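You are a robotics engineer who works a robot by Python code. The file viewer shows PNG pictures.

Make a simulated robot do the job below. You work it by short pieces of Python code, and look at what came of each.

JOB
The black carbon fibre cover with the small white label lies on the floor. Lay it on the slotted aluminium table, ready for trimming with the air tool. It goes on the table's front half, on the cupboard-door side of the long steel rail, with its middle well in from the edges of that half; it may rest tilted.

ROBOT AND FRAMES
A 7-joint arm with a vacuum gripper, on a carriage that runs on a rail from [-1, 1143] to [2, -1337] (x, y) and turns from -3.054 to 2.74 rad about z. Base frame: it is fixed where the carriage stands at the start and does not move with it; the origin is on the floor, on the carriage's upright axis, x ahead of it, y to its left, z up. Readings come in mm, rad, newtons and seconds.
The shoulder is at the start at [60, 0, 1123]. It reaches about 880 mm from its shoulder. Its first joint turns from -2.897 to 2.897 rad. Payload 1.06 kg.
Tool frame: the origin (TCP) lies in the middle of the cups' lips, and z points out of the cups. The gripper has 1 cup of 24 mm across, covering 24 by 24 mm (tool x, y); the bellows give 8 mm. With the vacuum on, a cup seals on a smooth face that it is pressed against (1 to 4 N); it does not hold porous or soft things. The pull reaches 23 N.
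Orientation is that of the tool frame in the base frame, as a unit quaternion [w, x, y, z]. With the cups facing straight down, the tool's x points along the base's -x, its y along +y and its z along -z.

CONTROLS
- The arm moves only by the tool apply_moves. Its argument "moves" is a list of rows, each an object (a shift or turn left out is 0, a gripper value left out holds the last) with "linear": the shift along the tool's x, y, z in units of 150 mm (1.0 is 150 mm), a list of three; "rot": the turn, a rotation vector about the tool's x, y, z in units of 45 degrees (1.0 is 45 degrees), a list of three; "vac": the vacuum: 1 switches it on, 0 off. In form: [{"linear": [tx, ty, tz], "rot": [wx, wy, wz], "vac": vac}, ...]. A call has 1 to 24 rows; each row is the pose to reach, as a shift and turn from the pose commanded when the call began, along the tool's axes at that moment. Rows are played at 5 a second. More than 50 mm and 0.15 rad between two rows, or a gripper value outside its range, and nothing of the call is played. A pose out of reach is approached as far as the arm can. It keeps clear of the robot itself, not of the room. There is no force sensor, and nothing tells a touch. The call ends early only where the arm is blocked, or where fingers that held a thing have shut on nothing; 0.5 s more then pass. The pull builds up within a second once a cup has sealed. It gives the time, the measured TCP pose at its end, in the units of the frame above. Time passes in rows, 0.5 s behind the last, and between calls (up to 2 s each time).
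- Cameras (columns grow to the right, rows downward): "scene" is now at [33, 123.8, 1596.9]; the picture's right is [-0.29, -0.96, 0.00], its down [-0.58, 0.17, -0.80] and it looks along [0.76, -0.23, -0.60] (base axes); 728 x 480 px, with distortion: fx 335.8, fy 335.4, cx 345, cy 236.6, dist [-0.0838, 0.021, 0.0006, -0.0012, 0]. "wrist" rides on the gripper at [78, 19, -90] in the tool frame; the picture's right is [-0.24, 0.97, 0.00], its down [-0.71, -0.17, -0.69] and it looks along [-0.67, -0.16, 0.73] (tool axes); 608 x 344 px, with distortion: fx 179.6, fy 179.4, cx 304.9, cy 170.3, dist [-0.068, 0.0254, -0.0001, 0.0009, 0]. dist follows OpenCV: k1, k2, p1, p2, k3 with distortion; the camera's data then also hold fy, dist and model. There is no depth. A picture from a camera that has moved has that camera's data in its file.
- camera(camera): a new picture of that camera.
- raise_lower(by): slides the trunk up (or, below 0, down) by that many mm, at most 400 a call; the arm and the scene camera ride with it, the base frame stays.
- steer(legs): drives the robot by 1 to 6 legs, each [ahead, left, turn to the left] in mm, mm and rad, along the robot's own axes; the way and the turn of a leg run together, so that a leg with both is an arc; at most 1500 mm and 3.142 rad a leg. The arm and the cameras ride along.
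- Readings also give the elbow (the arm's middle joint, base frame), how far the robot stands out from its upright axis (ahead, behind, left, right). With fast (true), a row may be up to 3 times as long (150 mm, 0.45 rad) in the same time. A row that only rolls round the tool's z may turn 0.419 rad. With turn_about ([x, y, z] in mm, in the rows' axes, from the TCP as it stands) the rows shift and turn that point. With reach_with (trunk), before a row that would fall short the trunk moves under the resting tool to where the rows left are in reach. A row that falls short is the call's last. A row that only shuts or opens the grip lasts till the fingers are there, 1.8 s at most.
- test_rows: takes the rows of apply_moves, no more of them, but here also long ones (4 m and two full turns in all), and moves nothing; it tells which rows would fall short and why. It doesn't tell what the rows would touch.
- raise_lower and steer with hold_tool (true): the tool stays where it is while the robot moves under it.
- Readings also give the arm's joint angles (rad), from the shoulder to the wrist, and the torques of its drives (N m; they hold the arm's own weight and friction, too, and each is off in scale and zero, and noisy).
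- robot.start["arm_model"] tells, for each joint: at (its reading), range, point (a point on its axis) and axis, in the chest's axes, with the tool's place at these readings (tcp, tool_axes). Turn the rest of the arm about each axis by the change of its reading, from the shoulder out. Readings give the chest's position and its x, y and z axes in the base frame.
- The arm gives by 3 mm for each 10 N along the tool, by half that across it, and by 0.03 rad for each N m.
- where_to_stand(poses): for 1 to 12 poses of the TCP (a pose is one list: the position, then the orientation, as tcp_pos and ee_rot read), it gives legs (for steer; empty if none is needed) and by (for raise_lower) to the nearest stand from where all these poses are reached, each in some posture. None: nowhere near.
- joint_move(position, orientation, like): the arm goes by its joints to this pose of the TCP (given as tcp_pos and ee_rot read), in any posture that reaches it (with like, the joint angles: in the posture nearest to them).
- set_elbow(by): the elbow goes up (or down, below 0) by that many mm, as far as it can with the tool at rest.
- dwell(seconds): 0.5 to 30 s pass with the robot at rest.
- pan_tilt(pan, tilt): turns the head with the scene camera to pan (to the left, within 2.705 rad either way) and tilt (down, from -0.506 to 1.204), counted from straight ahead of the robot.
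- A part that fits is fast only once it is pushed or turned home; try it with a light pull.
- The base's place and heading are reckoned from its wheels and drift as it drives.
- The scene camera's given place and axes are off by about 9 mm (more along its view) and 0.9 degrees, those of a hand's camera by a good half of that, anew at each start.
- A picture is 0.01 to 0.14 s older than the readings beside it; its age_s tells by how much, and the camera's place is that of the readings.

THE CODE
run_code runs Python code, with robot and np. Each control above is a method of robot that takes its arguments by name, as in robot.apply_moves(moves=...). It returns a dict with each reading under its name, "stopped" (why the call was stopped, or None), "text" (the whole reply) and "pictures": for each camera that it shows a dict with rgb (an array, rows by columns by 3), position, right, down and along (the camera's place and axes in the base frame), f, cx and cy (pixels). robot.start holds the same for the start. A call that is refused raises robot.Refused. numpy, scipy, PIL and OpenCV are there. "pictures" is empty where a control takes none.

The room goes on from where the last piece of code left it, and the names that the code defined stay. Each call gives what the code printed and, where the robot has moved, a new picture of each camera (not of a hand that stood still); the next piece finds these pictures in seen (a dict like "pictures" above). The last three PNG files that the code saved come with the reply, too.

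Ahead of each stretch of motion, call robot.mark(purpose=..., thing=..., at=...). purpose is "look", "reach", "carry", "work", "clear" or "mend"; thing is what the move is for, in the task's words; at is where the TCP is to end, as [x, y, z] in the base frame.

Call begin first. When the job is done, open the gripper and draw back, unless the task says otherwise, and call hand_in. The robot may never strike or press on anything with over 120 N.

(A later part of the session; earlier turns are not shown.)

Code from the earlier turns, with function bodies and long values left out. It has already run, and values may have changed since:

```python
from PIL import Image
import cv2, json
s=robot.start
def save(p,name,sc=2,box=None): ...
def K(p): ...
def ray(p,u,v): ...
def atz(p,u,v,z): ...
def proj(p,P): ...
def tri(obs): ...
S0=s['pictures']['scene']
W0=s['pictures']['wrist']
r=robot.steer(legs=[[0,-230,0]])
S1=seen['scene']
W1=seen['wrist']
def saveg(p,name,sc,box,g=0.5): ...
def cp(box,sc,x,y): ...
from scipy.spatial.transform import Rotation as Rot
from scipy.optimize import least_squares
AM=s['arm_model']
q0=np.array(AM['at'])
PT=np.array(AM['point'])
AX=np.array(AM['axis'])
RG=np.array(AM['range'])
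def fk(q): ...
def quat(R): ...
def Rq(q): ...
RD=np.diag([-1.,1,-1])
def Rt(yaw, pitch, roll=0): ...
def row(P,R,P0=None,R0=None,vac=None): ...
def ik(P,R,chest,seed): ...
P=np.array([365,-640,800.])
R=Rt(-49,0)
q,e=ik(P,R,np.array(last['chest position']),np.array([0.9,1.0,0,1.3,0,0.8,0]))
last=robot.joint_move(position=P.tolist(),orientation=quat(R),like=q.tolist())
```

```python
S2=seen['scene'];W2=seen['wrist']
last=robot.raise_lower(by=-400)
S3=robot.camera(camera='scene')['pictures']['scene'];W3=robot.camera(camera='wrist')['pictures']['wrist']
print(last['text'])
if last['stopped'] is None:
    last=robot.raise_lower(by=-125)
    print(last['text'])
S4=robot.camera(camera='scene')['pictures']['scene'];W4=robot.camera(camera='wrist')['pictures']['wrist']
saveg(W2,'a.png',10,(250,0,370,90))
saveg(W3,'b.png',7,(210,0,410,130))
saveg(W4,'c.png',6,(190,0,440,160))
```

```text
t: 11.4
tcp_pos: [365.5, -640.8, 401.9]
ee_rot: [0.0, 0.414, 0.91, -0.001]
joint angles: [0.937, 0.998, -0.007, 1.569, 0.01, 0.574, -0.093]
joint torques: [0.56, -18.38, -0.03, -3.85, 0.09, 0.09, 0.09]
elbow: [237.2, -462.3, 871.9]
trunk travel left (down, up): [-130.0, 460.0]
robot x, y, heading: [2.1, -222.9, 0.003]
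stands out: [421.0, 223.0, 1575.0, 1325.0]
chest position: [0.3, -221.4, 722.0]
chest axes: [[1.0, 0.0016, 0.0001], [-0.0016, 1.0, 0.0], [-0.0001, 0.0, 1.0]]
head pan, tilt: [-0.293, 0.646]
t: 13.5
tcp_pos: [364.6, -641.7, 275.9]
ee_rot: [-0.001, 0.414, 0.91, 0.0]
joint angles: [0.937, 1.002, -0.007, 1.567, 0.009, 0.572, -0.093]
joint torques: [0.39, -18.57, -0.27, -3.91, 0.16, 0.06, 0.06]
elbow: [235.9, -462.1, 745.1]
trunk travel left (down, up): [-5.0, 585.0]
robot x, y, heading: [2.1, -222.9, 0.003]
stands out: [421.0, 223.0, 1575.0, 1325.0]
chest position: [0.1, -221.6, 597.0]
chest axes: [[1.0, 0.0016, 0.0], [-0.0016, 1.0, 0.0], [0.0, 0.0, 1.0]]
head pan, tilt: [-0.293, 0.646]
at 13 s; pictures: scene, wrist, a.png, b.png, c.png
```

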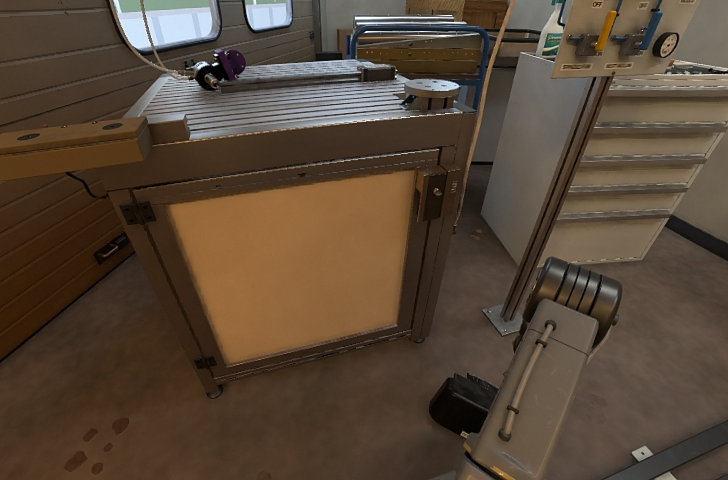

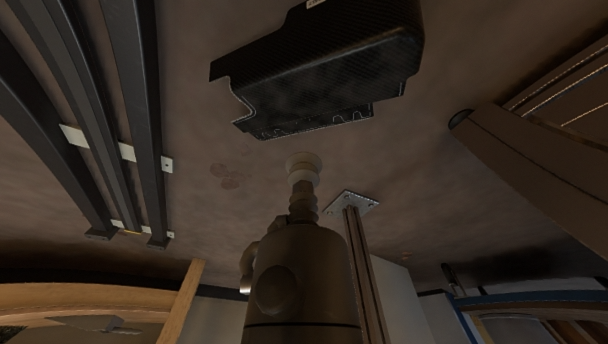

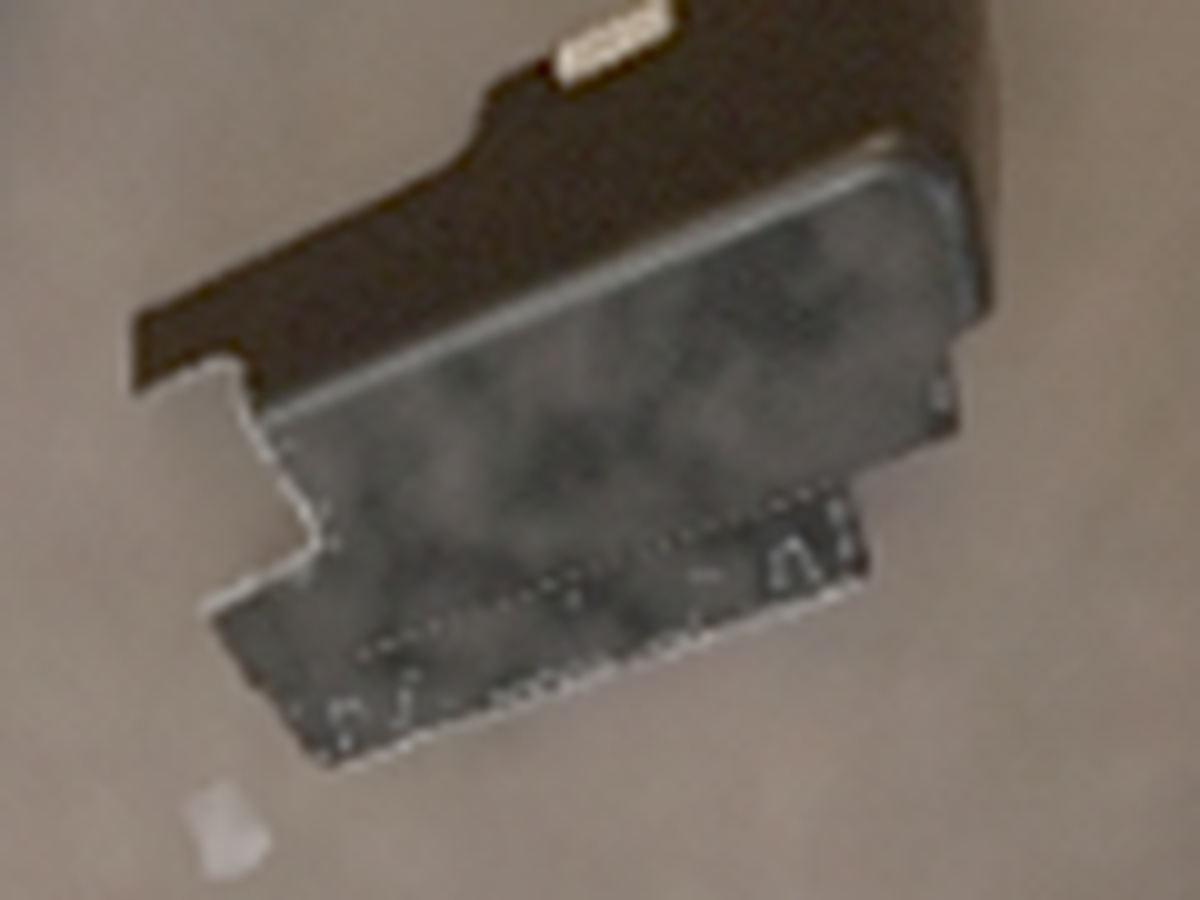

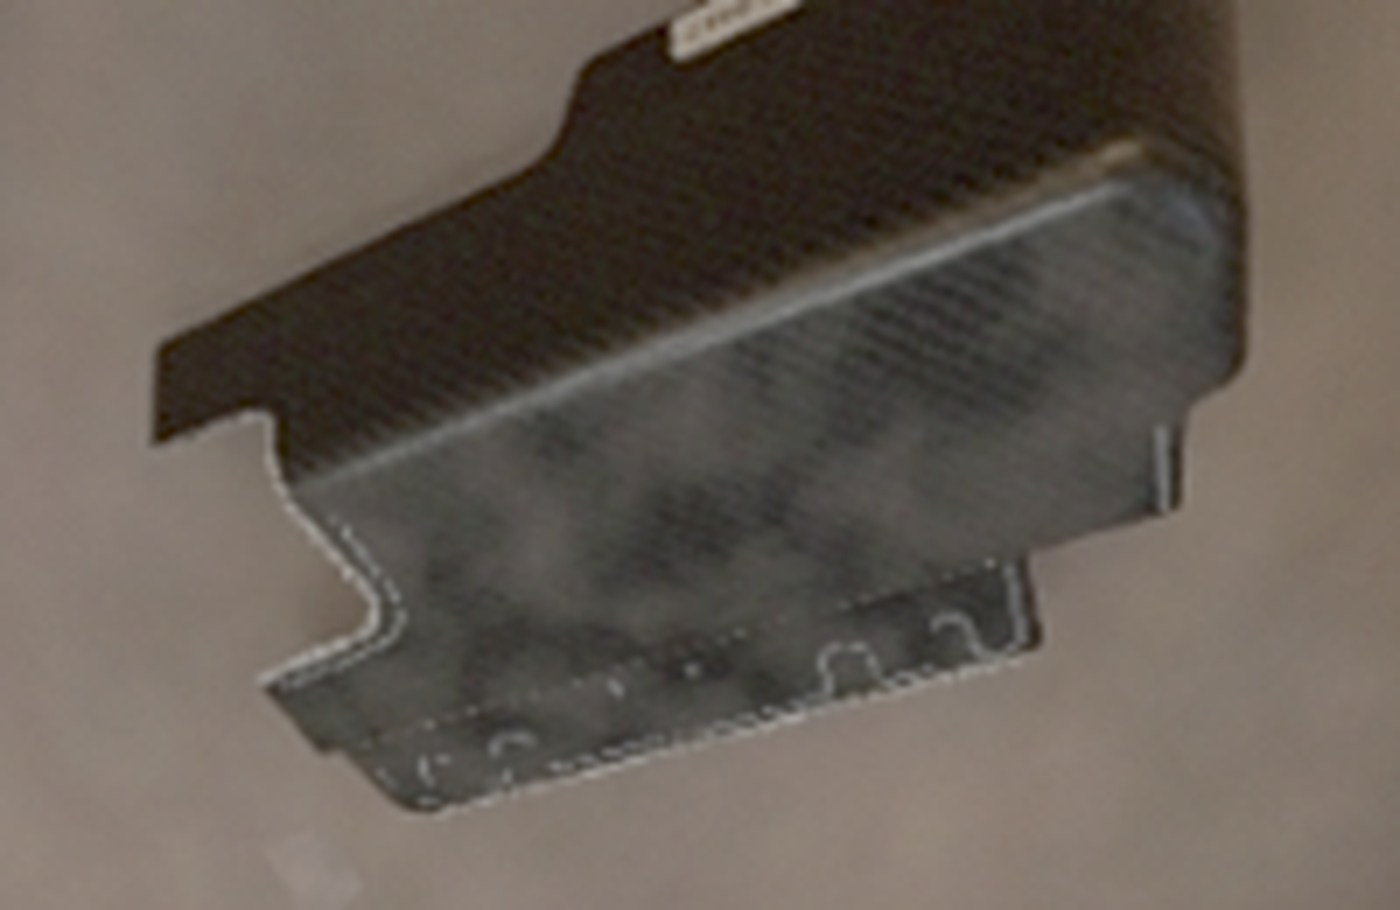

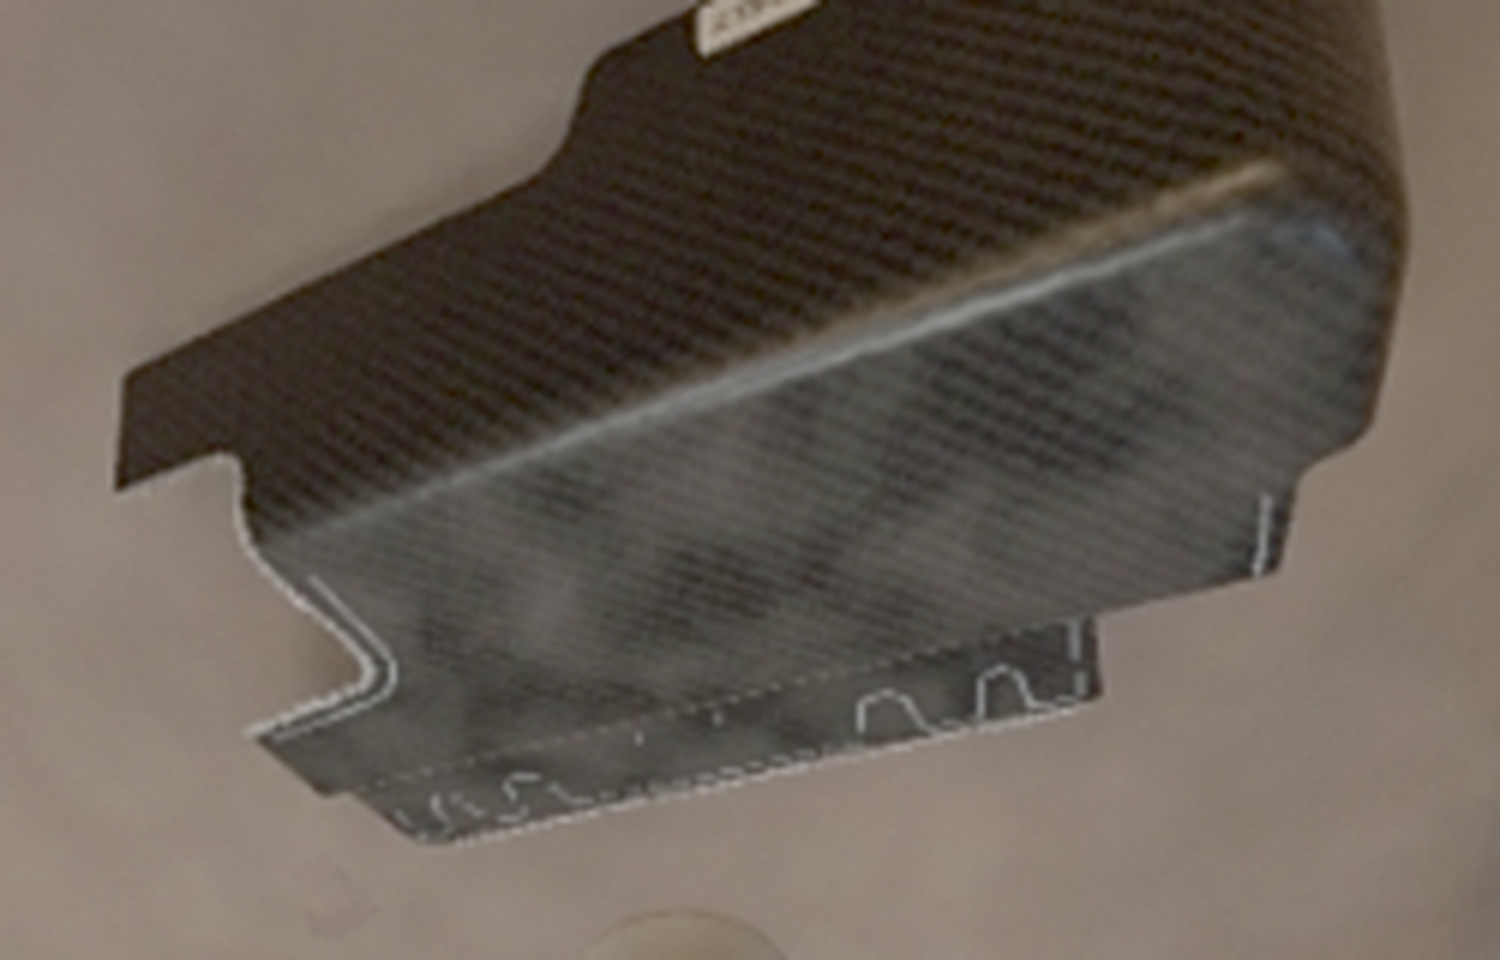

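```python
V={'0':(W0,(110,55),10),'1':(W1,(140,45),10),'2':(W2,(250,0),10),'3':(W3,(210,0),7),'4':(W4,(190,0),6)}
F={
'tip':{'0':(260,178),'1':(258,173),'2':(135,314),'3':(159,346),'4':(125,375)},
'tipb':{'0':(218,222),'1':(217,220),'2':(133,394),'3':(151,446),'4':(115,492)},
'notch':{'0':(550,283),'1':(547,286),'2':(490,88),'3':(585,65),'4':(595,60)},
'notch2':{'0':(500,303),'1':(497,304),'2':(468,150),'3':(550,155),'4':(550,165)},
'labelc':{'0':(572,325),'1':(569,329),'2':(563,88),'3':(678,63),'4':(704,57)},
'inner':{'0':(287,270),'1':(289,270),'2':(233,355),'3':(262,410),'4':(230,453)},
'ridgeL':{'0':(272,318),'1':(268,315),'2':(258,425),'3':(287,492),'4':(252,550)},
'tip2':{'0':(218,350),'1':(197,355),'2':(205,613),'3':(260,683),'4':(248,735)},
'farL':{'2':(325,770),'3':(420,813),'4':(428,846)},
'farR':{'0':(655,625),'1':(622,650),'2':(870,577),'3':(1043,645),'4':(1103,697)},
'farR_in':{'2':(853,480),'3':(1030,553),'4':(1098,615)},
'farR2':{'0':(692,620),'1':(675,645),'2':(958,432),'3':(1180,508),'4':(1278,572)},
'farR3':{'0':(710,603),'1':(702,620),'2':(990,310),'3':(1243,368),'4':(1368,432)},
}
X={}
for n,o in F.items():
    X[n],e=tri([(V[k][0],*cp(V[k][1],V[k][2],*xy)) for k,xy in o.items()])
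    X2,e2=tri([(V[k][0],*cp(V[k][1],V[k][2],*xy)) for k,xy in o.items() if k in'234'])
    print(n,X[n],np.array(e),X2,np.array(e2))
saveg(S4,'a.png',10,(415,360,515,450))
saveg(S3,'b.png',10,(410,380,510,470))
for w in(W0,W1,W2,W3,W4):print(w['position'],w['along'].round(4).tolist())
```

```text
tip [ 210.3 -709.8    5.5] [2.3 2.7 2.3 1.2 3.2] [ 213.  -706.8   16.3] [2.2 1.3 2.3]
tipb [ 222.5 -730.2   35.1] [3.5 1.6 2.4 0.5 4.2] [ 225.1 -726.3   48.3] [2.2 1.3 2.5]
notch [ 306.1 -582.1    4.3] [1.3 2.5 1.2 2.  2.1] [ 306.4 -582.    -1.6] [1.4 1.5 2.1]
notch2 [ 305.9 -603.6   27.1] [1.4 3.6 3.3 2.1 3.3] [ 310.1 -598.7   92.5] [2.  1.1 1.6]
labelc [ 329.4 -569.4   26.9] [2.  3.9 0.8 2.6 2.4] [ 330.  -569.5  265.5] [0.7 1.5 1.7]
inner [ 254.2 -699.    48.7] [2.4 0.9 3.  0.5 3.9] [ 257.1 -694.2   67.3] [2.3 0.8 1.9]
ridgeL [ 271.3 -711.4   71.1] [3.6 2.4 2.2 0.4 4.2] [ 273.8 -705.7   90.4] [0.6 1.1 0.8]
tip2 [ 278.3 -784.5   49.4] [6.2 3.  3.1 1.2 2.2] [ 277.2 -783.8   52. ] [1.8 1.7 1.6]
farL [ 346.  -830.3    7.3] [1.9 3.  1.6] [ 346.  -830.3    7.3] [1.9 3.  1.6]
farR [ 511.8 -646.4   49.3] [5.4 4.5 1.2 3.2 3.9] [ 511.2 -645.6   57.8] [0.4 1.4 0.9]
farR_in [ 481.4 -621.    79. ] [1.6 0.9 2.5] [ 481.4 -621.    79. ] [1.6 0.9 2.5]
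farR2 [ 507.  -587.9   83.9] [6.5 3.4 0.6 4.1 5.2] [ 505.  -588.2   96.4] [0.9 1.3 1.9]
farR3 [ 492.9 -553.    97.7] [3.2 3.5 1.4 3.1 5. ] [ 491.4 -553.8  107. ] [2.1 1.5 3.3]
[ 181.5  360.6 1171.7] [0.6666, -0.1605, -0.7279]
[ 181.9  139.6 1172.1] [0.6656, -0.1619, -0.7285]
[ 328.6 -570.7  891.2] [0.3147, -0.6073, -0.7295]
[ 330.  -568.7  492. ] [0.3135, -0.6083, -0.7292]
[ 329.1 -571.5  366.3] [0.3156, -0.607, -0.7294]
at 13 s; pictures: a.png, b.png
```

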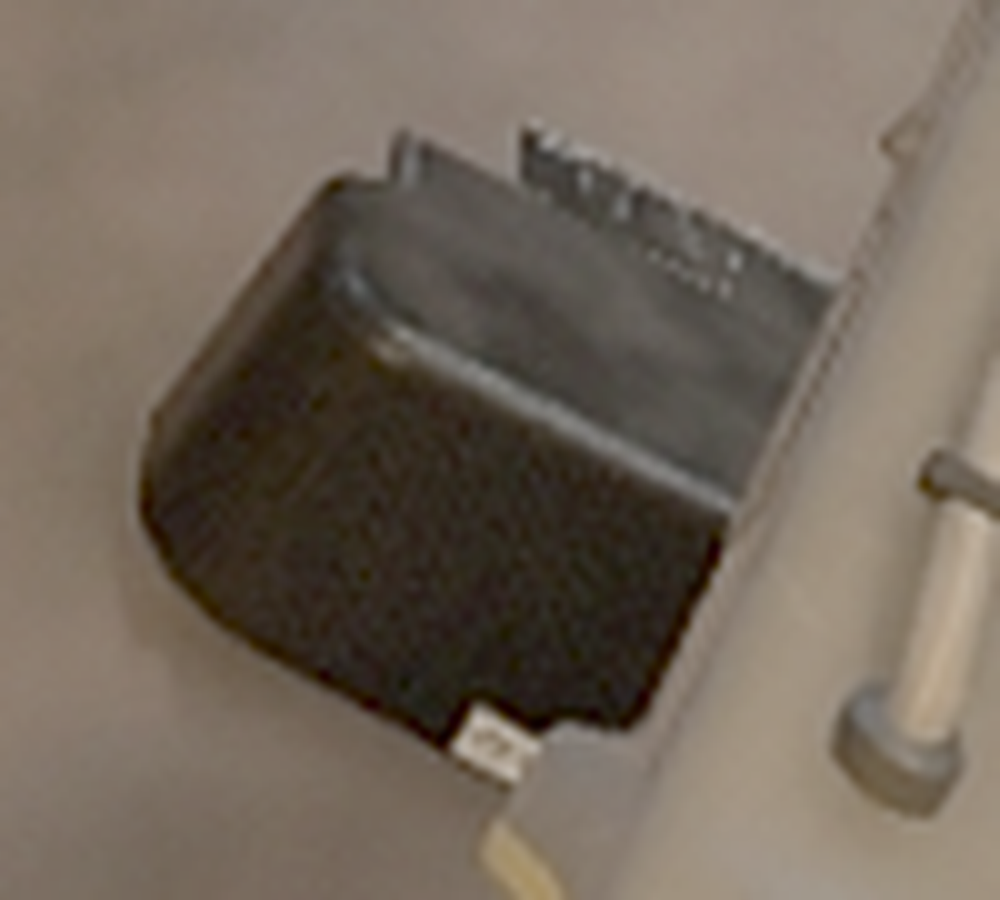

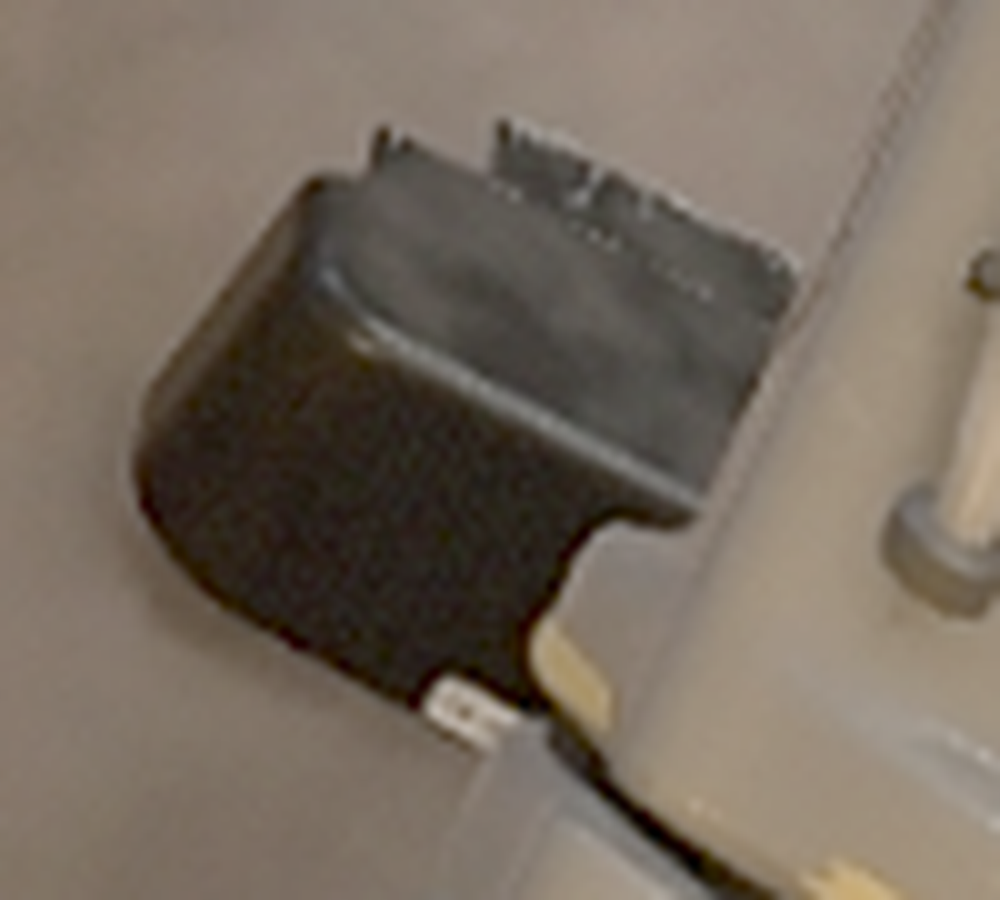

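```python
from PIL import ImageDraw
PICS={'W0':W0,'W1':W1,'W2':W2,'W3':W3,'W4':W4,'S0':S0,'S1':S1,'S2':S2,'S3':S3,'S4':S4}
def ortho(p,c,half,res,z=0,ex=(0,-1,0),ey=(-1,0,0)):
    n=int(2*half/res);g=(np.arange(n)+0.5)*res-half
    A,B=np.meshgrid(g,g)
    P=np.array([c[0],c[1],z])+A[...,None]*np.array(ex)+B[...,None]*np.array(ey)
    uv=fproj(p,P.reshape(-1,3)).reshape(n,n,2).astype(np.float32)
    return cv2.remap(p['rgb'],uv[...,0],uv[...,1],cv2.INTER_CUBIC)
def fproj(p,P):
    Q=(np.atleast_2d(P)-np.array(p['position']))@np.array([p['right'],p['down'],p['along']]).T
    x=Q[:,0]/Q[:,2];y=Q[:,1]/Q[:,2];k1,k2,p1,p2,k3=p['dist'];r2=x*x+y*y;f=1+k1*r2+k2*r2*r2
    xd=x*f+2*p1*x*y+p2*(r2+2*x*x);yd=y*f+p1*(r2+2*y*y)+2*p2*x*y
    return np.c_[p['f']*xd+p['cx'],p['fy']*yd+p['cy']]
def gam(a,g=0.5): return (255*(a/255.)**g).astype(np.uint8)
def sheet(names,c,half,res,z,fn,cols=4):
    ims=[]
    for n in names:
        im=Image.fromarray(gam(ortho(PICS[n],c,half,res,z),0.6));d=ImageDraw.Draw(im);d.text((3,3),n,fill='yellow');ims.append(im)
    w=ims[0].width;o=Image.new('RGB',(w*cols,w*((len(ims)+cols-1)//cols)))
    for i,im in enumerate(ims):o.paste(im,(w*(i%cols),w*(i//cols)))
    o.save(fn)
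sheet(['W0','W1','W2','W3','W4','S2','S3','S4'],(690,-930),150,1,5,'a.png')
sheet(['W0','W1','W2','S0','S2','S3','S4'],(750,-540),150,1,900,'b.png')
saveg(W4,'c.png',14,(270,140,340,200),0.7)
print(fproj(W4,np.array(last['tcp_pos'])))
```

```text
[[303.6 163.6]]
at 13 s; pictures: a.png, b.png, c.png
```

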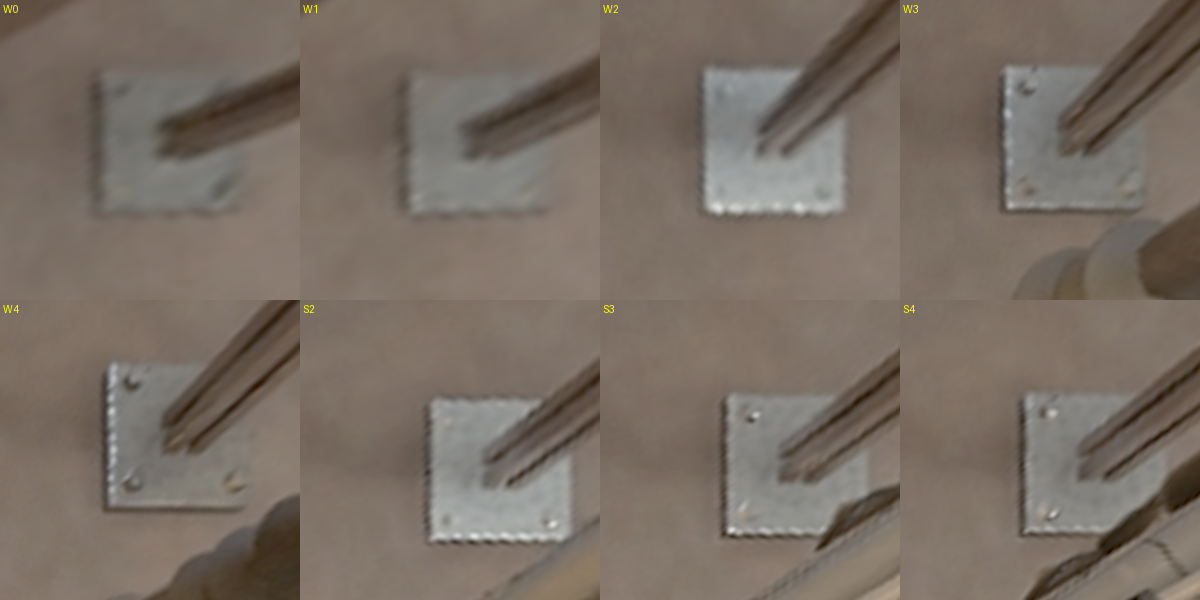

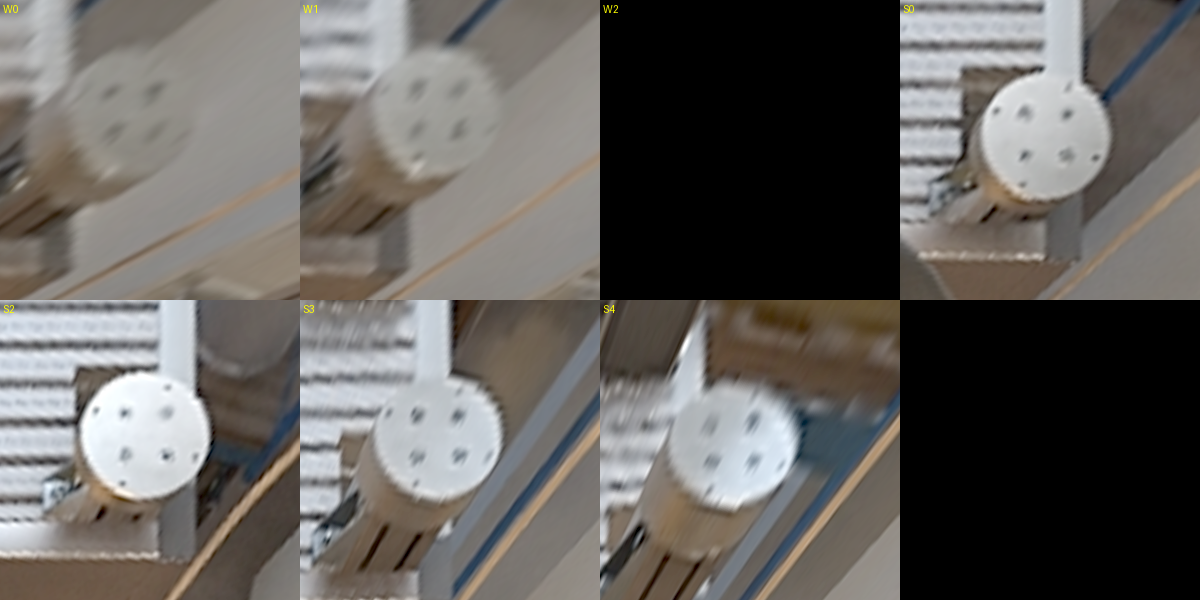

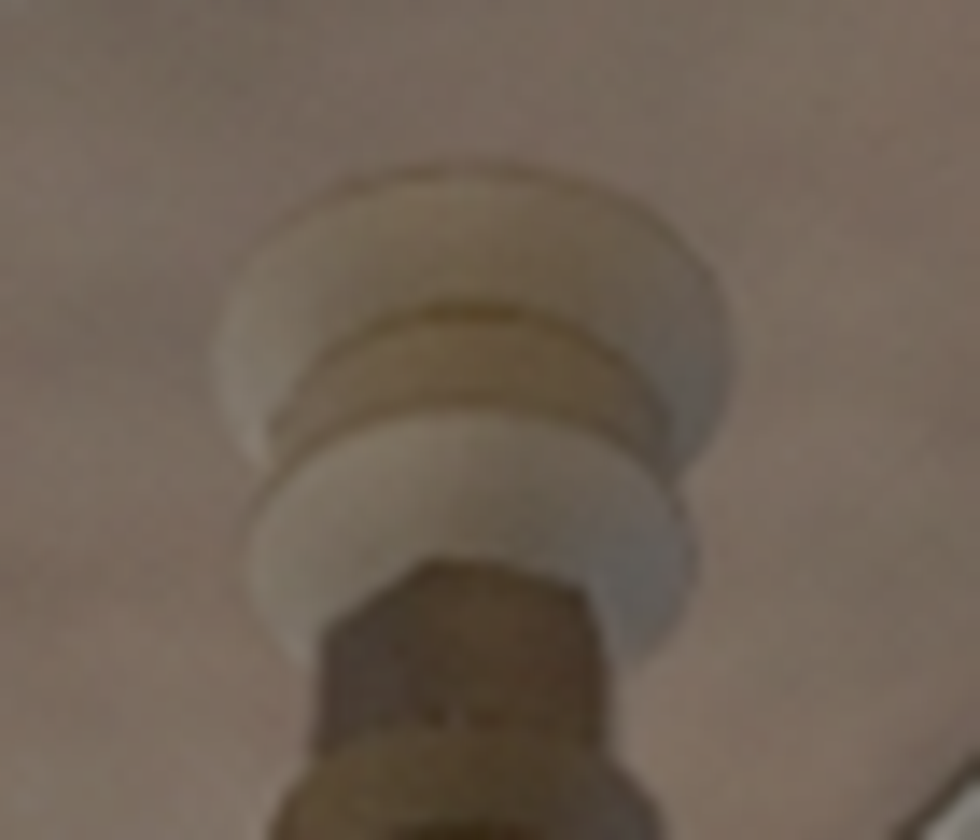

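```python
OBS={}
for n,o in F.items():
    OBS[n]={'W'+k:cp(V[k][1],V[k][2],*xy) for k,xy in o.items()}
def addo(n,pic,c,half,res,z,x,y):
    w=int(2*half/res);x%=w;y%=w
    P=np.array([c[0]-(y*res-half),c[1]-(x*res-half),z]);OBS.setdefault(n,{})[pic]=tuple(fproj(PICS[pic],P)[0])
for n,l in {'plA':[('W0',101,71),('W1',408,71),('W2',703,68),('W3',1005,66),('W4',109,363),('S2',429,399),('S3',727,394),('S4',1024,393)],
 'plB':[('W0',102,211),('W1',408,212),('W2',704,213),('W3',1005,210),('W4',108,507),('S2',429,541),('S3',726,536),('S4',1024,534)],
 'plC':[('W0',241,210),('W1',548,211),('W2',845,213),('W3',1144,209),('W4',246,509),('S2',571,542)]}.items():
    for pic,x,y in l:addo(n,pic,(690,-930),150,1,5,x,y)
for n,l in {'d1':[('W0',112,91),('W1',417,90),('S0',1025,113),('S2',125,413),('S3',417,415),('S4',711,424)],
'd2':[('W0',154,91),('W1',458,88),('S0',1067,113),('S2',167,412),('S3',458,415),('S4',752,421)],
'd3':[('W0',114,131),('W1',417,131),('S0',1025,155),('S2',125,454),('S3',417,457),('S4',712,461)],
'd4':[('W0',154,131),('W1',459,128),('S0',1067,155),('S2',167,455),('S3',459,456),('S4',752,462)]}.items():
    for pic,x,y in l:addo(n,pic,(750,-540),150,1,900,x,y)
for n,a,b in[('farR',(527,122),(502,117)),('farR2',(402,128),(381,125))]:
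    OBS[n]['S4']=cp((415,360),10,*a);OBS[n]['S3']=cp((410,380),10,*b)
OBS['labelc']['S4']=cp((415,360),10,545,737)
OBS['label2']={'S4':cp((415,360),10,478,705),'S3':cp((410,380),10,447,674),'W0':cp((110,55),10,645,366),'W1':cp((140,45),10,640,374),'W2':cp((250,0),10,675,32)}
OBS['label3']={'S4':cp((415,360),10,450,748),'S3':cp((410,380),10,421,714),'W0':cp((110,55),10,660,343),'W1':cp((140,45),10,657,347)}
OBS['label4']={'S4':cp((415,360),10,517,782),'W0':cp((110,55),10,587,301),'W1':cp((140,45),10,585,303),'W2':cp((250,0),10,556,45),'W3':cp((210,0),7,671,16),'W4':cp((190,0),6,698,5)}
def corr(p,a,b=None):
    R=np.array([p['right'],p['down'],p['along']]).T;u,_,vt=np.linalg.svd(R);R=u@vt
    a=a if b is None else a+b
    q=dict(p);q['position']=np.array(p['position'])+R@a[3:];R=R@Rot.from_rotvec(a[:3]/1000).as_matrix()
    q['right'],q['down'],q['along']=R.T;return q
ZP={'plA':(7,4),'plB':(7,4),'plC':(7,4)}
WT={'notch':2.5,'notch2':3,'inner':2,'ridgeL':3,'farR3':4,'farL':2}
tcpc=np.mean([np.array([w['right'],w['down'],w['along']])@(np.array(t)-w['position']) for w,t in[(W0,s['tcp_pos']),(W4,last['tcp_pos']),(W1,r['tcp_pos'])]],0)
def BA():
    names=list(OBS);pn=list(PICS)
    x0=np.r_[np.zeros(12+6*len(pn)),np.concatenate([tri([(PICS[k],*uv) for k,uv in OBS[n].items()])[0] for n in names])]
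    def cams(x): return {k:corr(PICS[k],x[:6] if k[0]=='W' else x[6:12],x[12+6*i:18+6*i]) for i,k in enumerate(pn)}
    def f(x):
        C=cams(x);Xs=x[12+6*len(pn):].reshape(-1,3);res=[x[:6]/[6,6,6,3,3,4],x[6:12]/[10,10,10,5,5,8],(x[12:12+6*len(pn)].reshape(-1,6)/[1.3,1.3,1.3,.8,.8,.8]).ravel()]
        for n,Xn in zip(names,Xs):
            for k,uv in OBS[n].items():res.append((fproj(C[k],Xn)[0]-uv)/(0.35*WT.get(n,1)))
            if n in ZP:res.append([(Xn[2]-ZP[n][0])/ZP[n][1]])
        t=Rot.from_rotvec(x[:3]/1000).as_matrix().T@(tcpc-x[3:6])
        res.append([(179.6*t[0]/t[2]+304.9-303.3)/0.8,(179.4*t[1]/t[2]+170.3-164.9)/1.3,(t[2]-117)/3])
        return np.concatenate(res)
    o=least_squares(f,x0,loss='soft_l1',f_scale=1.5)
    cov=np.linalg.inv(o.jac.T@o.jac);sd=np.sqrt(np.diag(cov))
    print('cost',o.cost,len(o.fun)-len(x0),'W',o.x[:6],'S',o.x[6:12])
    return cams(o.x),dict(zip(names,o.x[12+6*len(pn):].reshape(-1,3))),dict(zip(names,sd[12+6*len(pn):].reshape(-1,3))),o.x[:6],o.x[6:12]
C,X,SD,aW,aS=BA()
for n in X:print(n,X[n],SD[n])
def plane(ns):
    P=np.array([X[n] for n in ns]);c=P.mean(0);n=np.linalg.svd(P-c)[2][2];n*=np.sign(n[2]);print('n',n.round(3).tolist(),'c',c,'res',(P-c)@n);return c,n
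c1,n1=plane(['tip','tipb','notch','notch2','labelc','label2','label3','label4','inner'])
c2,n2=plane(['tip2','farR_in','farR2','ridgeL','farR','farL'])
print(np.degrees(np.arccos(n1@n2)))
```

```text
cost 113.18822298635955 191 W [-7.2 -4.4  2.7  0.5 -2.4  2.2] S [ 11.2 -17.    3.1   1.1  -0.9  -4.5]
tip [ 212.7 -711.5    7.9] [1.4 2.  3.5]
tipb [ 224.6 -731.4   39. ] [1.4 2.1 3.4]
notch [ 308.6 -584.9    7. ] [1.6 2.  7.1]
notch2 [ 308.4 -606.8   30. ] [1.7 2.3 8.6]
labelc [ 332.6 -571.8   33.1] [1.3 1.8 3.5]
inner [ 256.1 -700.7   52.6] [1.7 2.8 5.8]
ridgeL [ 272.5 -712.3   76.1] [2.  4.  8.3]
tip2 [ 278.1 -786.9   49. ] [1.4 3.  4.6]
farL [ 346.5 -836.9    0.2] [1.8 5.8 9.2]
farR [ 512.8 -649.7   53.2] [1.7 2.2 3. ]
farR_in [ 484.9 -626.1   69.5] [2.4 2.2 4.8]
farR2 [ 508.8 -592.2   87.3] [1.6 2.1 2.5]
farR3 [ 494.9 -557.8   98.9] [3.9 2.3 7. ]
plA [ 770.7 -889.     9.1] [2.3 3.3 2.6]
plB [ 628.5 -888.9    8.1] [2.  3.  2.7]
plC [  629.9 -1031.      5.5] [2.2 3.5 2.8]
d1 [ 803.8 -503.1  905.6] [2.8 3.5 2.2]
d2 [ 804.2 -544.3  905.7] [2.8 3.5 2.2]
d3 [ 762.1 -503.2  905.3] [2.6 3.3 2.2]
d4 [ 763.4 -545.6  904.7] [2.7 3.4 2.2]
label2 [ 358.3 -543.7   29. ] [1.7 2.2 3.3]
label3 [ 354.8 -538.5    9. ] [2.2 3.7 6.5]
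label4 [ 326.7 -564.    18.7] [1.4 1.8 3.8]
n [-0.685, 0.519, 0.511] c [ 298.1 -617.    25.1] res [ 0.7 -1.9  0.2  0.8  3.8 -1.3 -6.4  4.6 -0.6]
n [0.208, -0.429, 0.879] c [ 400.6 -700.7   55.9] res [ 5.4 -2.5  3.6 -4.  -0.9 -1.7]
85.20772071798346
at 13 s; pictures: none, as the robot has not moved
```

```python
def unit(v): return np.array(v,float)/np.linalg.norm(v)
def onpl(p,uv,c,n):
    d=ray(p,*uv);o=np.array(p['position']);return o+d*((c-o)@n)/(d@n)
h=unit(np.cross(n1,[0,0,1]));up=np.cross(h,n1);print(h.round(3).tolist(),up.round(3).tolist())
ims=[]
for k in['W0','W1','W3','W4','S3','S4']:
    cc=c1+h*50+up*30
    im=Image.fromarray(gam(ortho(C[k],cc,220,1,cc[2],-h,-up),0.5)).crop((0,90,440,330));d=ImageDraw.Draw(im);d.text((3,3),k,fill='yellow')
    for x in range(20,440,50):
        for y in range(30,240,50): d.ellipse((x-1,y-1,x+1,y+1),fill='red' if (x,y)!=(220,130) else 'lime')
    ims.append(im)
o=Image.new('RGB',(880,720))
for i,im in enumerate(ims):o.paste(im,(440*(i%2),240*(i//2)))
o.resize((1320,1080)).save('a.png')
print(cc)
for xy in[(270,535),(700,385),(1250,195)]:
    uv=cp((190,0),6,*xy);print(onpl(C['W4'],uv,c1,n1),onpl(C['W4'],uv,c2,n2))
print('corner',tri([(C['S4'],*cp((415,360),10,385,340)),(C['W4'],*cp((190,0),6,1265,185)),(C['W1'],*cp((140,45),10,665,528))]))
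for xy in[(140,490),(190,590),(260,650)]:
    print([atz(C['S4'],*cp((415,360),10,*xy),z) for z in(0,20)])
print([atz(C['W1'],*cp((140,45),10,818,505),z) for z in(0,20)])
```

```text
[0.604, 0.797, -0.0] [0.407, -0.309, 0.859]
[ 340.5 -586.4   50.9]
[ 276.5 -703.1   83.7] [ 276.6 -702.9   84.2]
[ 356.1 -619.7  105.6] [ 356.  -619.6  106.1]
[ 428.  -542.5  123.5] [ 426.6 -542.8  126.9]
corner (array([ 434.4, -538.4,  109.5]), [np.float64(1.5), np.float64(0.6), np.float64(1.8)])
[array([ 459.4, -488.3,    0. ]), array([ 451.5, -481. ,   20. ])]
[array([ 425.2, -488.8,    0. ]), array([ 417.9, -481.5,   20. ])]
[array([ 401.6, -501. ,    0. ]), array([ 394.6, -493.5,   20. ])]
[array([ 472.2, -498.5,    0. ]), array([ 467.2, -487.6,   20. ])]
at 13 s; pictures: a.png
```

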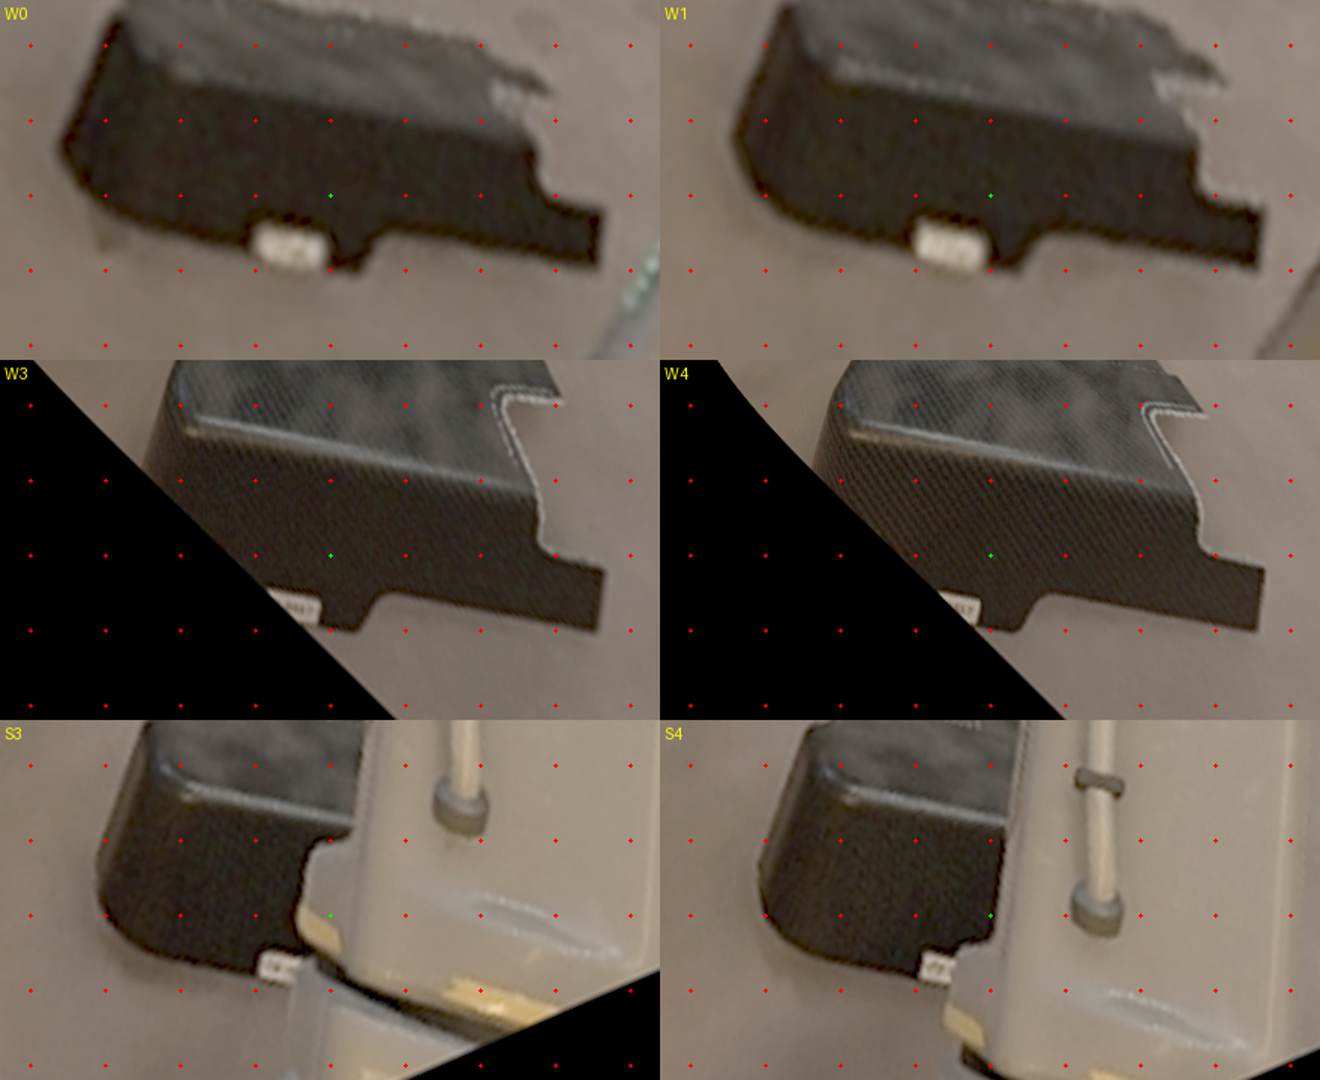

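```python
def poly(P):
    P=np.array(P);N=sum(np.cross(P[i]-P[0],P[i+1]-P[0]) for i in range(1,len(P)-1));n=unit(N)
    a=np.array([np.cross(P[i]-P[0],P[i+1]-P[0])@n/2 for i in range(1,len(P)-1)]);c=np.array([(P[0]+P[i]+P[i+1])/3 for i in range(1,len(P)-1)])
    return a.sum(),a@c/a.sum()
near=[cc+a*h+b*up for a,b in[(-178,-48),(-183,-8),(-140,0),(-135,40),(112,83),(127,-15),(-18,-50),(-35,-24)]]
far=[near[3],near[4],np.array([465,-530,112.]),X['farR3'],X['farR2'],X['farR_in'],X['farR'],X['farL'],X['tip2'],onpl(C['W4'],cp((190,0),6,375,680),c2,n2)]
cap=[near[4],np.array([465,-525,112.]),X['farR3'],np.array([472,-498,0.]),np.array([445,-478,22.]),near[5]]
pp=[poly(p) for p in(near,far,cap)];print(pp)
COM=sum(a*c for a,c in pp)/sum(a for a,c in pp);print('COM',COM,(COM-cc)@h,(COM-cc)@up,(COM-cc)@n1)
G=cc-8*h+28*up
def Rgrasp(n):
    z=-n;x=unit(np.cross(n,[0,0,1]));return np.c_[x,np.cross(z,x),z]
RG_=Rgrasp(n1);print(G,RG_.round(2).tolist())
ch=np.array(last['chest position']);qn=np.array(last['joint angles'])
for d in(90,0):
    for seed in([1,1.8,0,1.5,0.4,-1,1.4],[1,1.8,0,1.5,0.4,-1,-1.4]):
        q,e=ik(G+d*n1,RG_,ch,np.array(seed));print(d,q.round(2).tolist(),round(e,2),fk(q)[2][[3,5]]+ch)
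print(robot.test_rows(moves=[row(G+90*n1,RG_),row(G-8*n1,RG_)])['text'])
```

```text
[(np.float64(26257.999999999993), array([ 338. , -599.7,   61. ])), (np.float64(42622.27042702336), array([ 394.7, -679.4,   66.7])), (np.float64(7452.022845187702), array([ 456.8, -511.4,   62.9]))]
COM [ 381.3 -635.6   64.4] -14.52198150803808 43.34515123675022 -46.539466955292035
[ 347.1 -601.5   75. ] [[0.6, 0.41, 0.69], [0.8, -0.31, -0.52], [-0.0, 0.86, -0.51]]
90 [1.19, 1.57, -0.01, 1.92, -0.48, -1.34, 1.4] 0.0 [[ 183.6 -529.2  561.3]
 [ 149.8 -452.   222.2]]
90 [1.24, 1.57, 0.03, 1.92, -0.5, -1.32, 1.35] 0.0 [[ 168.2 -535.   561.2]
 [ 149.8 -452.   222.2]]
0 [1.07, 1.68, -0.0, 1.6, -0.39, -1.16, 1.52] 0.0 [[ 217.6 -506.7  525.5]
 [ 211.4 -498.7  176.1]]
0 [1.1, 1.68, 0.03, 1.6, -0.41, -1.15, 1.48] 0.01 [[ 207.6 -512.   525.4]
 [ 211.4 -498.7  176.1]]
every row is in reach
at 13 s; pictures: scene, wrist
```

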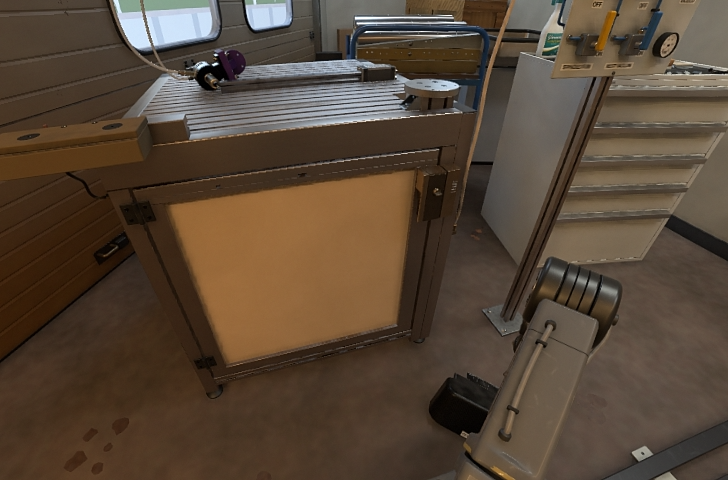

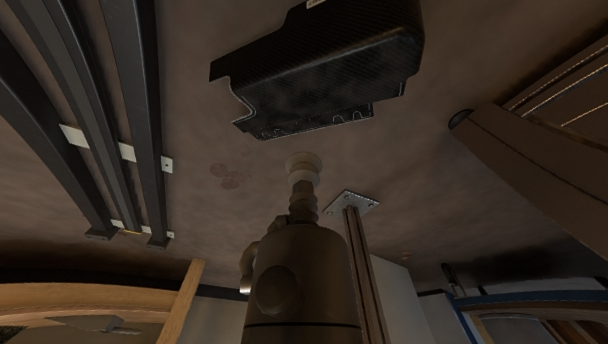

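```python
pts=[(640,10),(625,60),(590,98),(530,117),(470,103),(430,70),(395,20)]
for z in(50,100,150,200,250):
    P=np.array([atz(C['W0'],x/2.5-.5,y/2.5-.5,z) for x,y in pts]);print(z,np.hypot(P[:,0],P[:,1]))
print('rail foot',tri([(C['W2'],231,90),(C['W4'],172,158)]),atz(C['W4'],172,158,5))
print('rail end',tri([(C['W2'],207,157),(C['W4'],158,240)]))
for z in(40,60,80):print([atz(C['W4'],u,v,z) for u,v in[(157,20),(161,150)]],[atz(C['W2'],u,v,z) for u,v in[(243,3),(214,140)]])
```

```text
50 [178.1 192.4 217.1 268.3 314.6 326.5 322.2]
100 [187.7 197.9 214.5 253.6 291.1 299.  292.2]
150 [197.4 204.1 213.3 240.3 268.5 272.1 262.6]
200 [207.2 210.9 213.4 228.6 247.1 246.  233.4]
250 [217.1 218.2 214.9 218.8 227.3 221.  204.9]
rail foot (array([  144.6, -1008.1,    -5.2]), [np.float64(1.6), np.float64(1.6)]) [ 148.2 -995.3    5. ]
rail end (array([  109.7, -1450.7,    53.8]), [np.float64(2.1), np.float64(2.1)])
[array([ 148. , -677.9,   40. ]), array([ 142.3, -938.7,   40. ])] [array([ 127.7, -661.2,   40. ]), array([  125.7, -1313. ,    40. ])]
[array([ 159.2, -671.2,   60. ]), array([ 153.9, -915.9,   60. ])] [array([ 132.5, -659. ,   60. ]), array([  130.5, -1295.4,    60. ])]
[array([ 170.5, -664.5,   80. ]), array([ 165.5, -893.1,   80. ])] [array([ 137.2, -656.9,   80. ]), array([  135.3, -1277.9,    80. ])]
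at 13 s; pictures: none, as the robot has not moved
```

```python
from scipy.spatial.transform import Slerp
def ease(n):
    t=np.arange(1,n+1)/n;return 0.5*t+0.5*(3*t*t-2*t**3)
def play(poses,vac=None,test=False,**kw):
    global last
    rows=[row(P,R,vac=vac) for P,R in poses]
    if test: return robot.test_rows(moves=rows)['text']
    last=robot.apply_moves(moves=rows,**kw);print(last['text']);return last
P0=np.array(last['tcp_pos']);R0=Rq(last['ee_rot'])
PRE=G+25*n1+np.array([0,0,30.])
sl=Slerp([0,1],Rot.from_matrix([R0,RG_]))
w0=P0-198*R0[:,2];w1=PRE-198*RG_[:,2]
poses=[]
for t in ease(17):
    R=sl(t).as_matrix();poses.append((w0+(w1-w0)*t+198*R[:,2],R))
print(np.array([p for p,_ in poses]));t=play(poses,test=True);print(t)
if 'every row' in t:
    robot.mark(purpose="reach",thing="black carbon fibre cover",at=G.round().tolist())
    play(poses)
    W5=robot.camera(camera='wrist')['pictures']['wrist'];S5=robot.camera(camera='scene')['pictures']['scene']
    saveg(W5,'a.png',2.5,(0,0,608,344))
```

```text
[[ 366.3 -636.2  267.3]
 [ 368.5 -629.8  256.7]
 [ 370.9 -622.8  244.9]
 [ 373.5 -615.7  232.3]
 [ 375.8 -609.1  219.4]
 [ 377.8 -603.1  206.6]
 [ 378.9 -598.   194.3]
 [ 378.9 -594.   182.7]
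 [ 377.6 -591.   172. ]
 [ 374.8 -589.   162.2]
 [ 370.6 -587.9  153.3]
 [ 364.9 -587.4  145.2]
 [ 358.2 -587.3  138.1]
 [ 350.8 -587.6  131.7]
 [ 343.3 -587.9  126.1]
 [ 336.1 -588.2  121.5]
 [ 330.  -588.5  117.8]]
every row is in reach
t: 17.3
tcp_pos: [330.4, -587.8, 118.9]
ee_rot: [0.444, 0.777, 0.386, 0.223]
joint angles: [2.155, 1.988, 0.728, 1.808, -0.646, -0.614, 0.316]
joint torques: [0.4, -11.91, 5.54, 3.96, -0.13, -0.11, 0.05]
elbow: [-81.9, -480.0, 435.1]
joints allow a turn about the tool's z of: [2.793, -5.585]
trunk travel left (down, up): [-5.0, 585.0]
robot x, y, heading: [2.1, -222.9, 0.003]
stands out: [339.0, 223.0, 1575.0, 1325.0]
chest position: [-0.3, -222.2, 596.5]
chest axes: [[1.0, 0.0016, 0.0], [-0.0016, 1.0, 0.0], [0.0, 0.0, 1.0]]
head pan, tilt: [-0.293, 0.646]
at 17 s; pictures: scene, wrist, a.png
```

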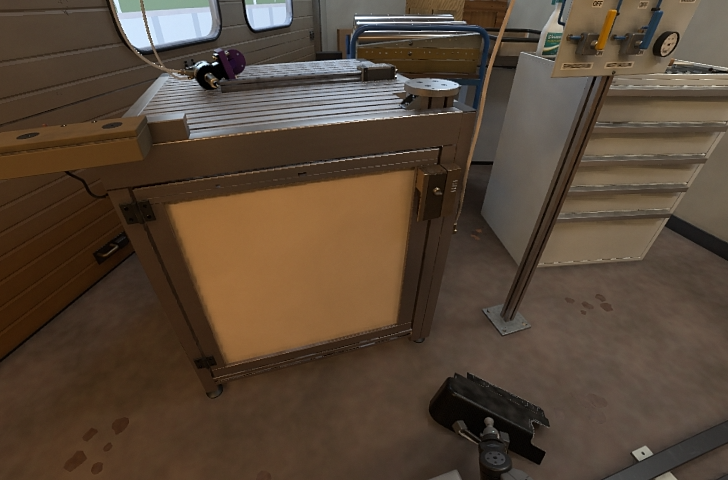

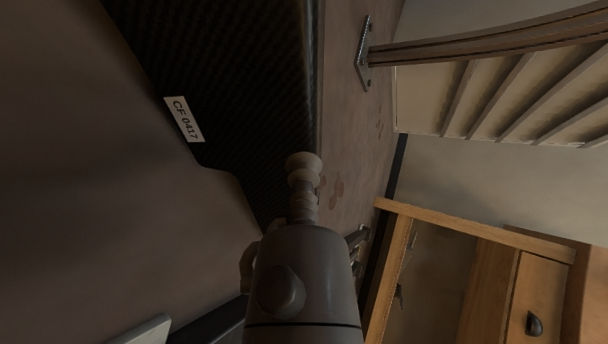

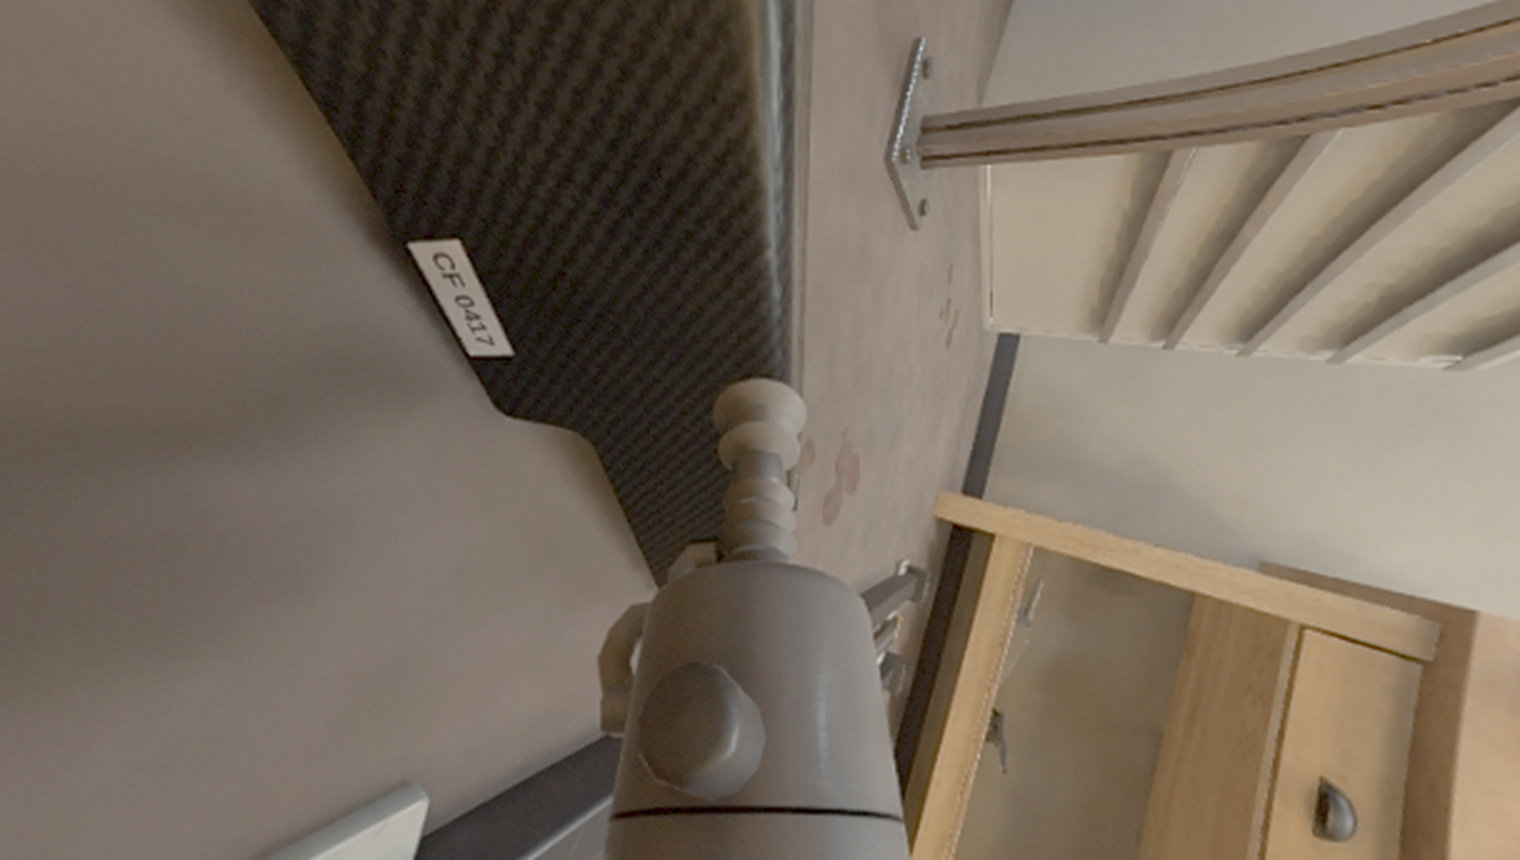

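```python
PICS['W5']=W5;PICS['S5']=S5
saveg(W5,'a.png',10,(150,85,260,195),0.6)
saveg(S5,'b.png',9,(420,365,560,475),0.6)
sheet(['W4','W5','S5'],(690,-930),150,1,5,'c.png',3)
```

```text
at 17 s; pictures: a.png, b.png, c.png
```

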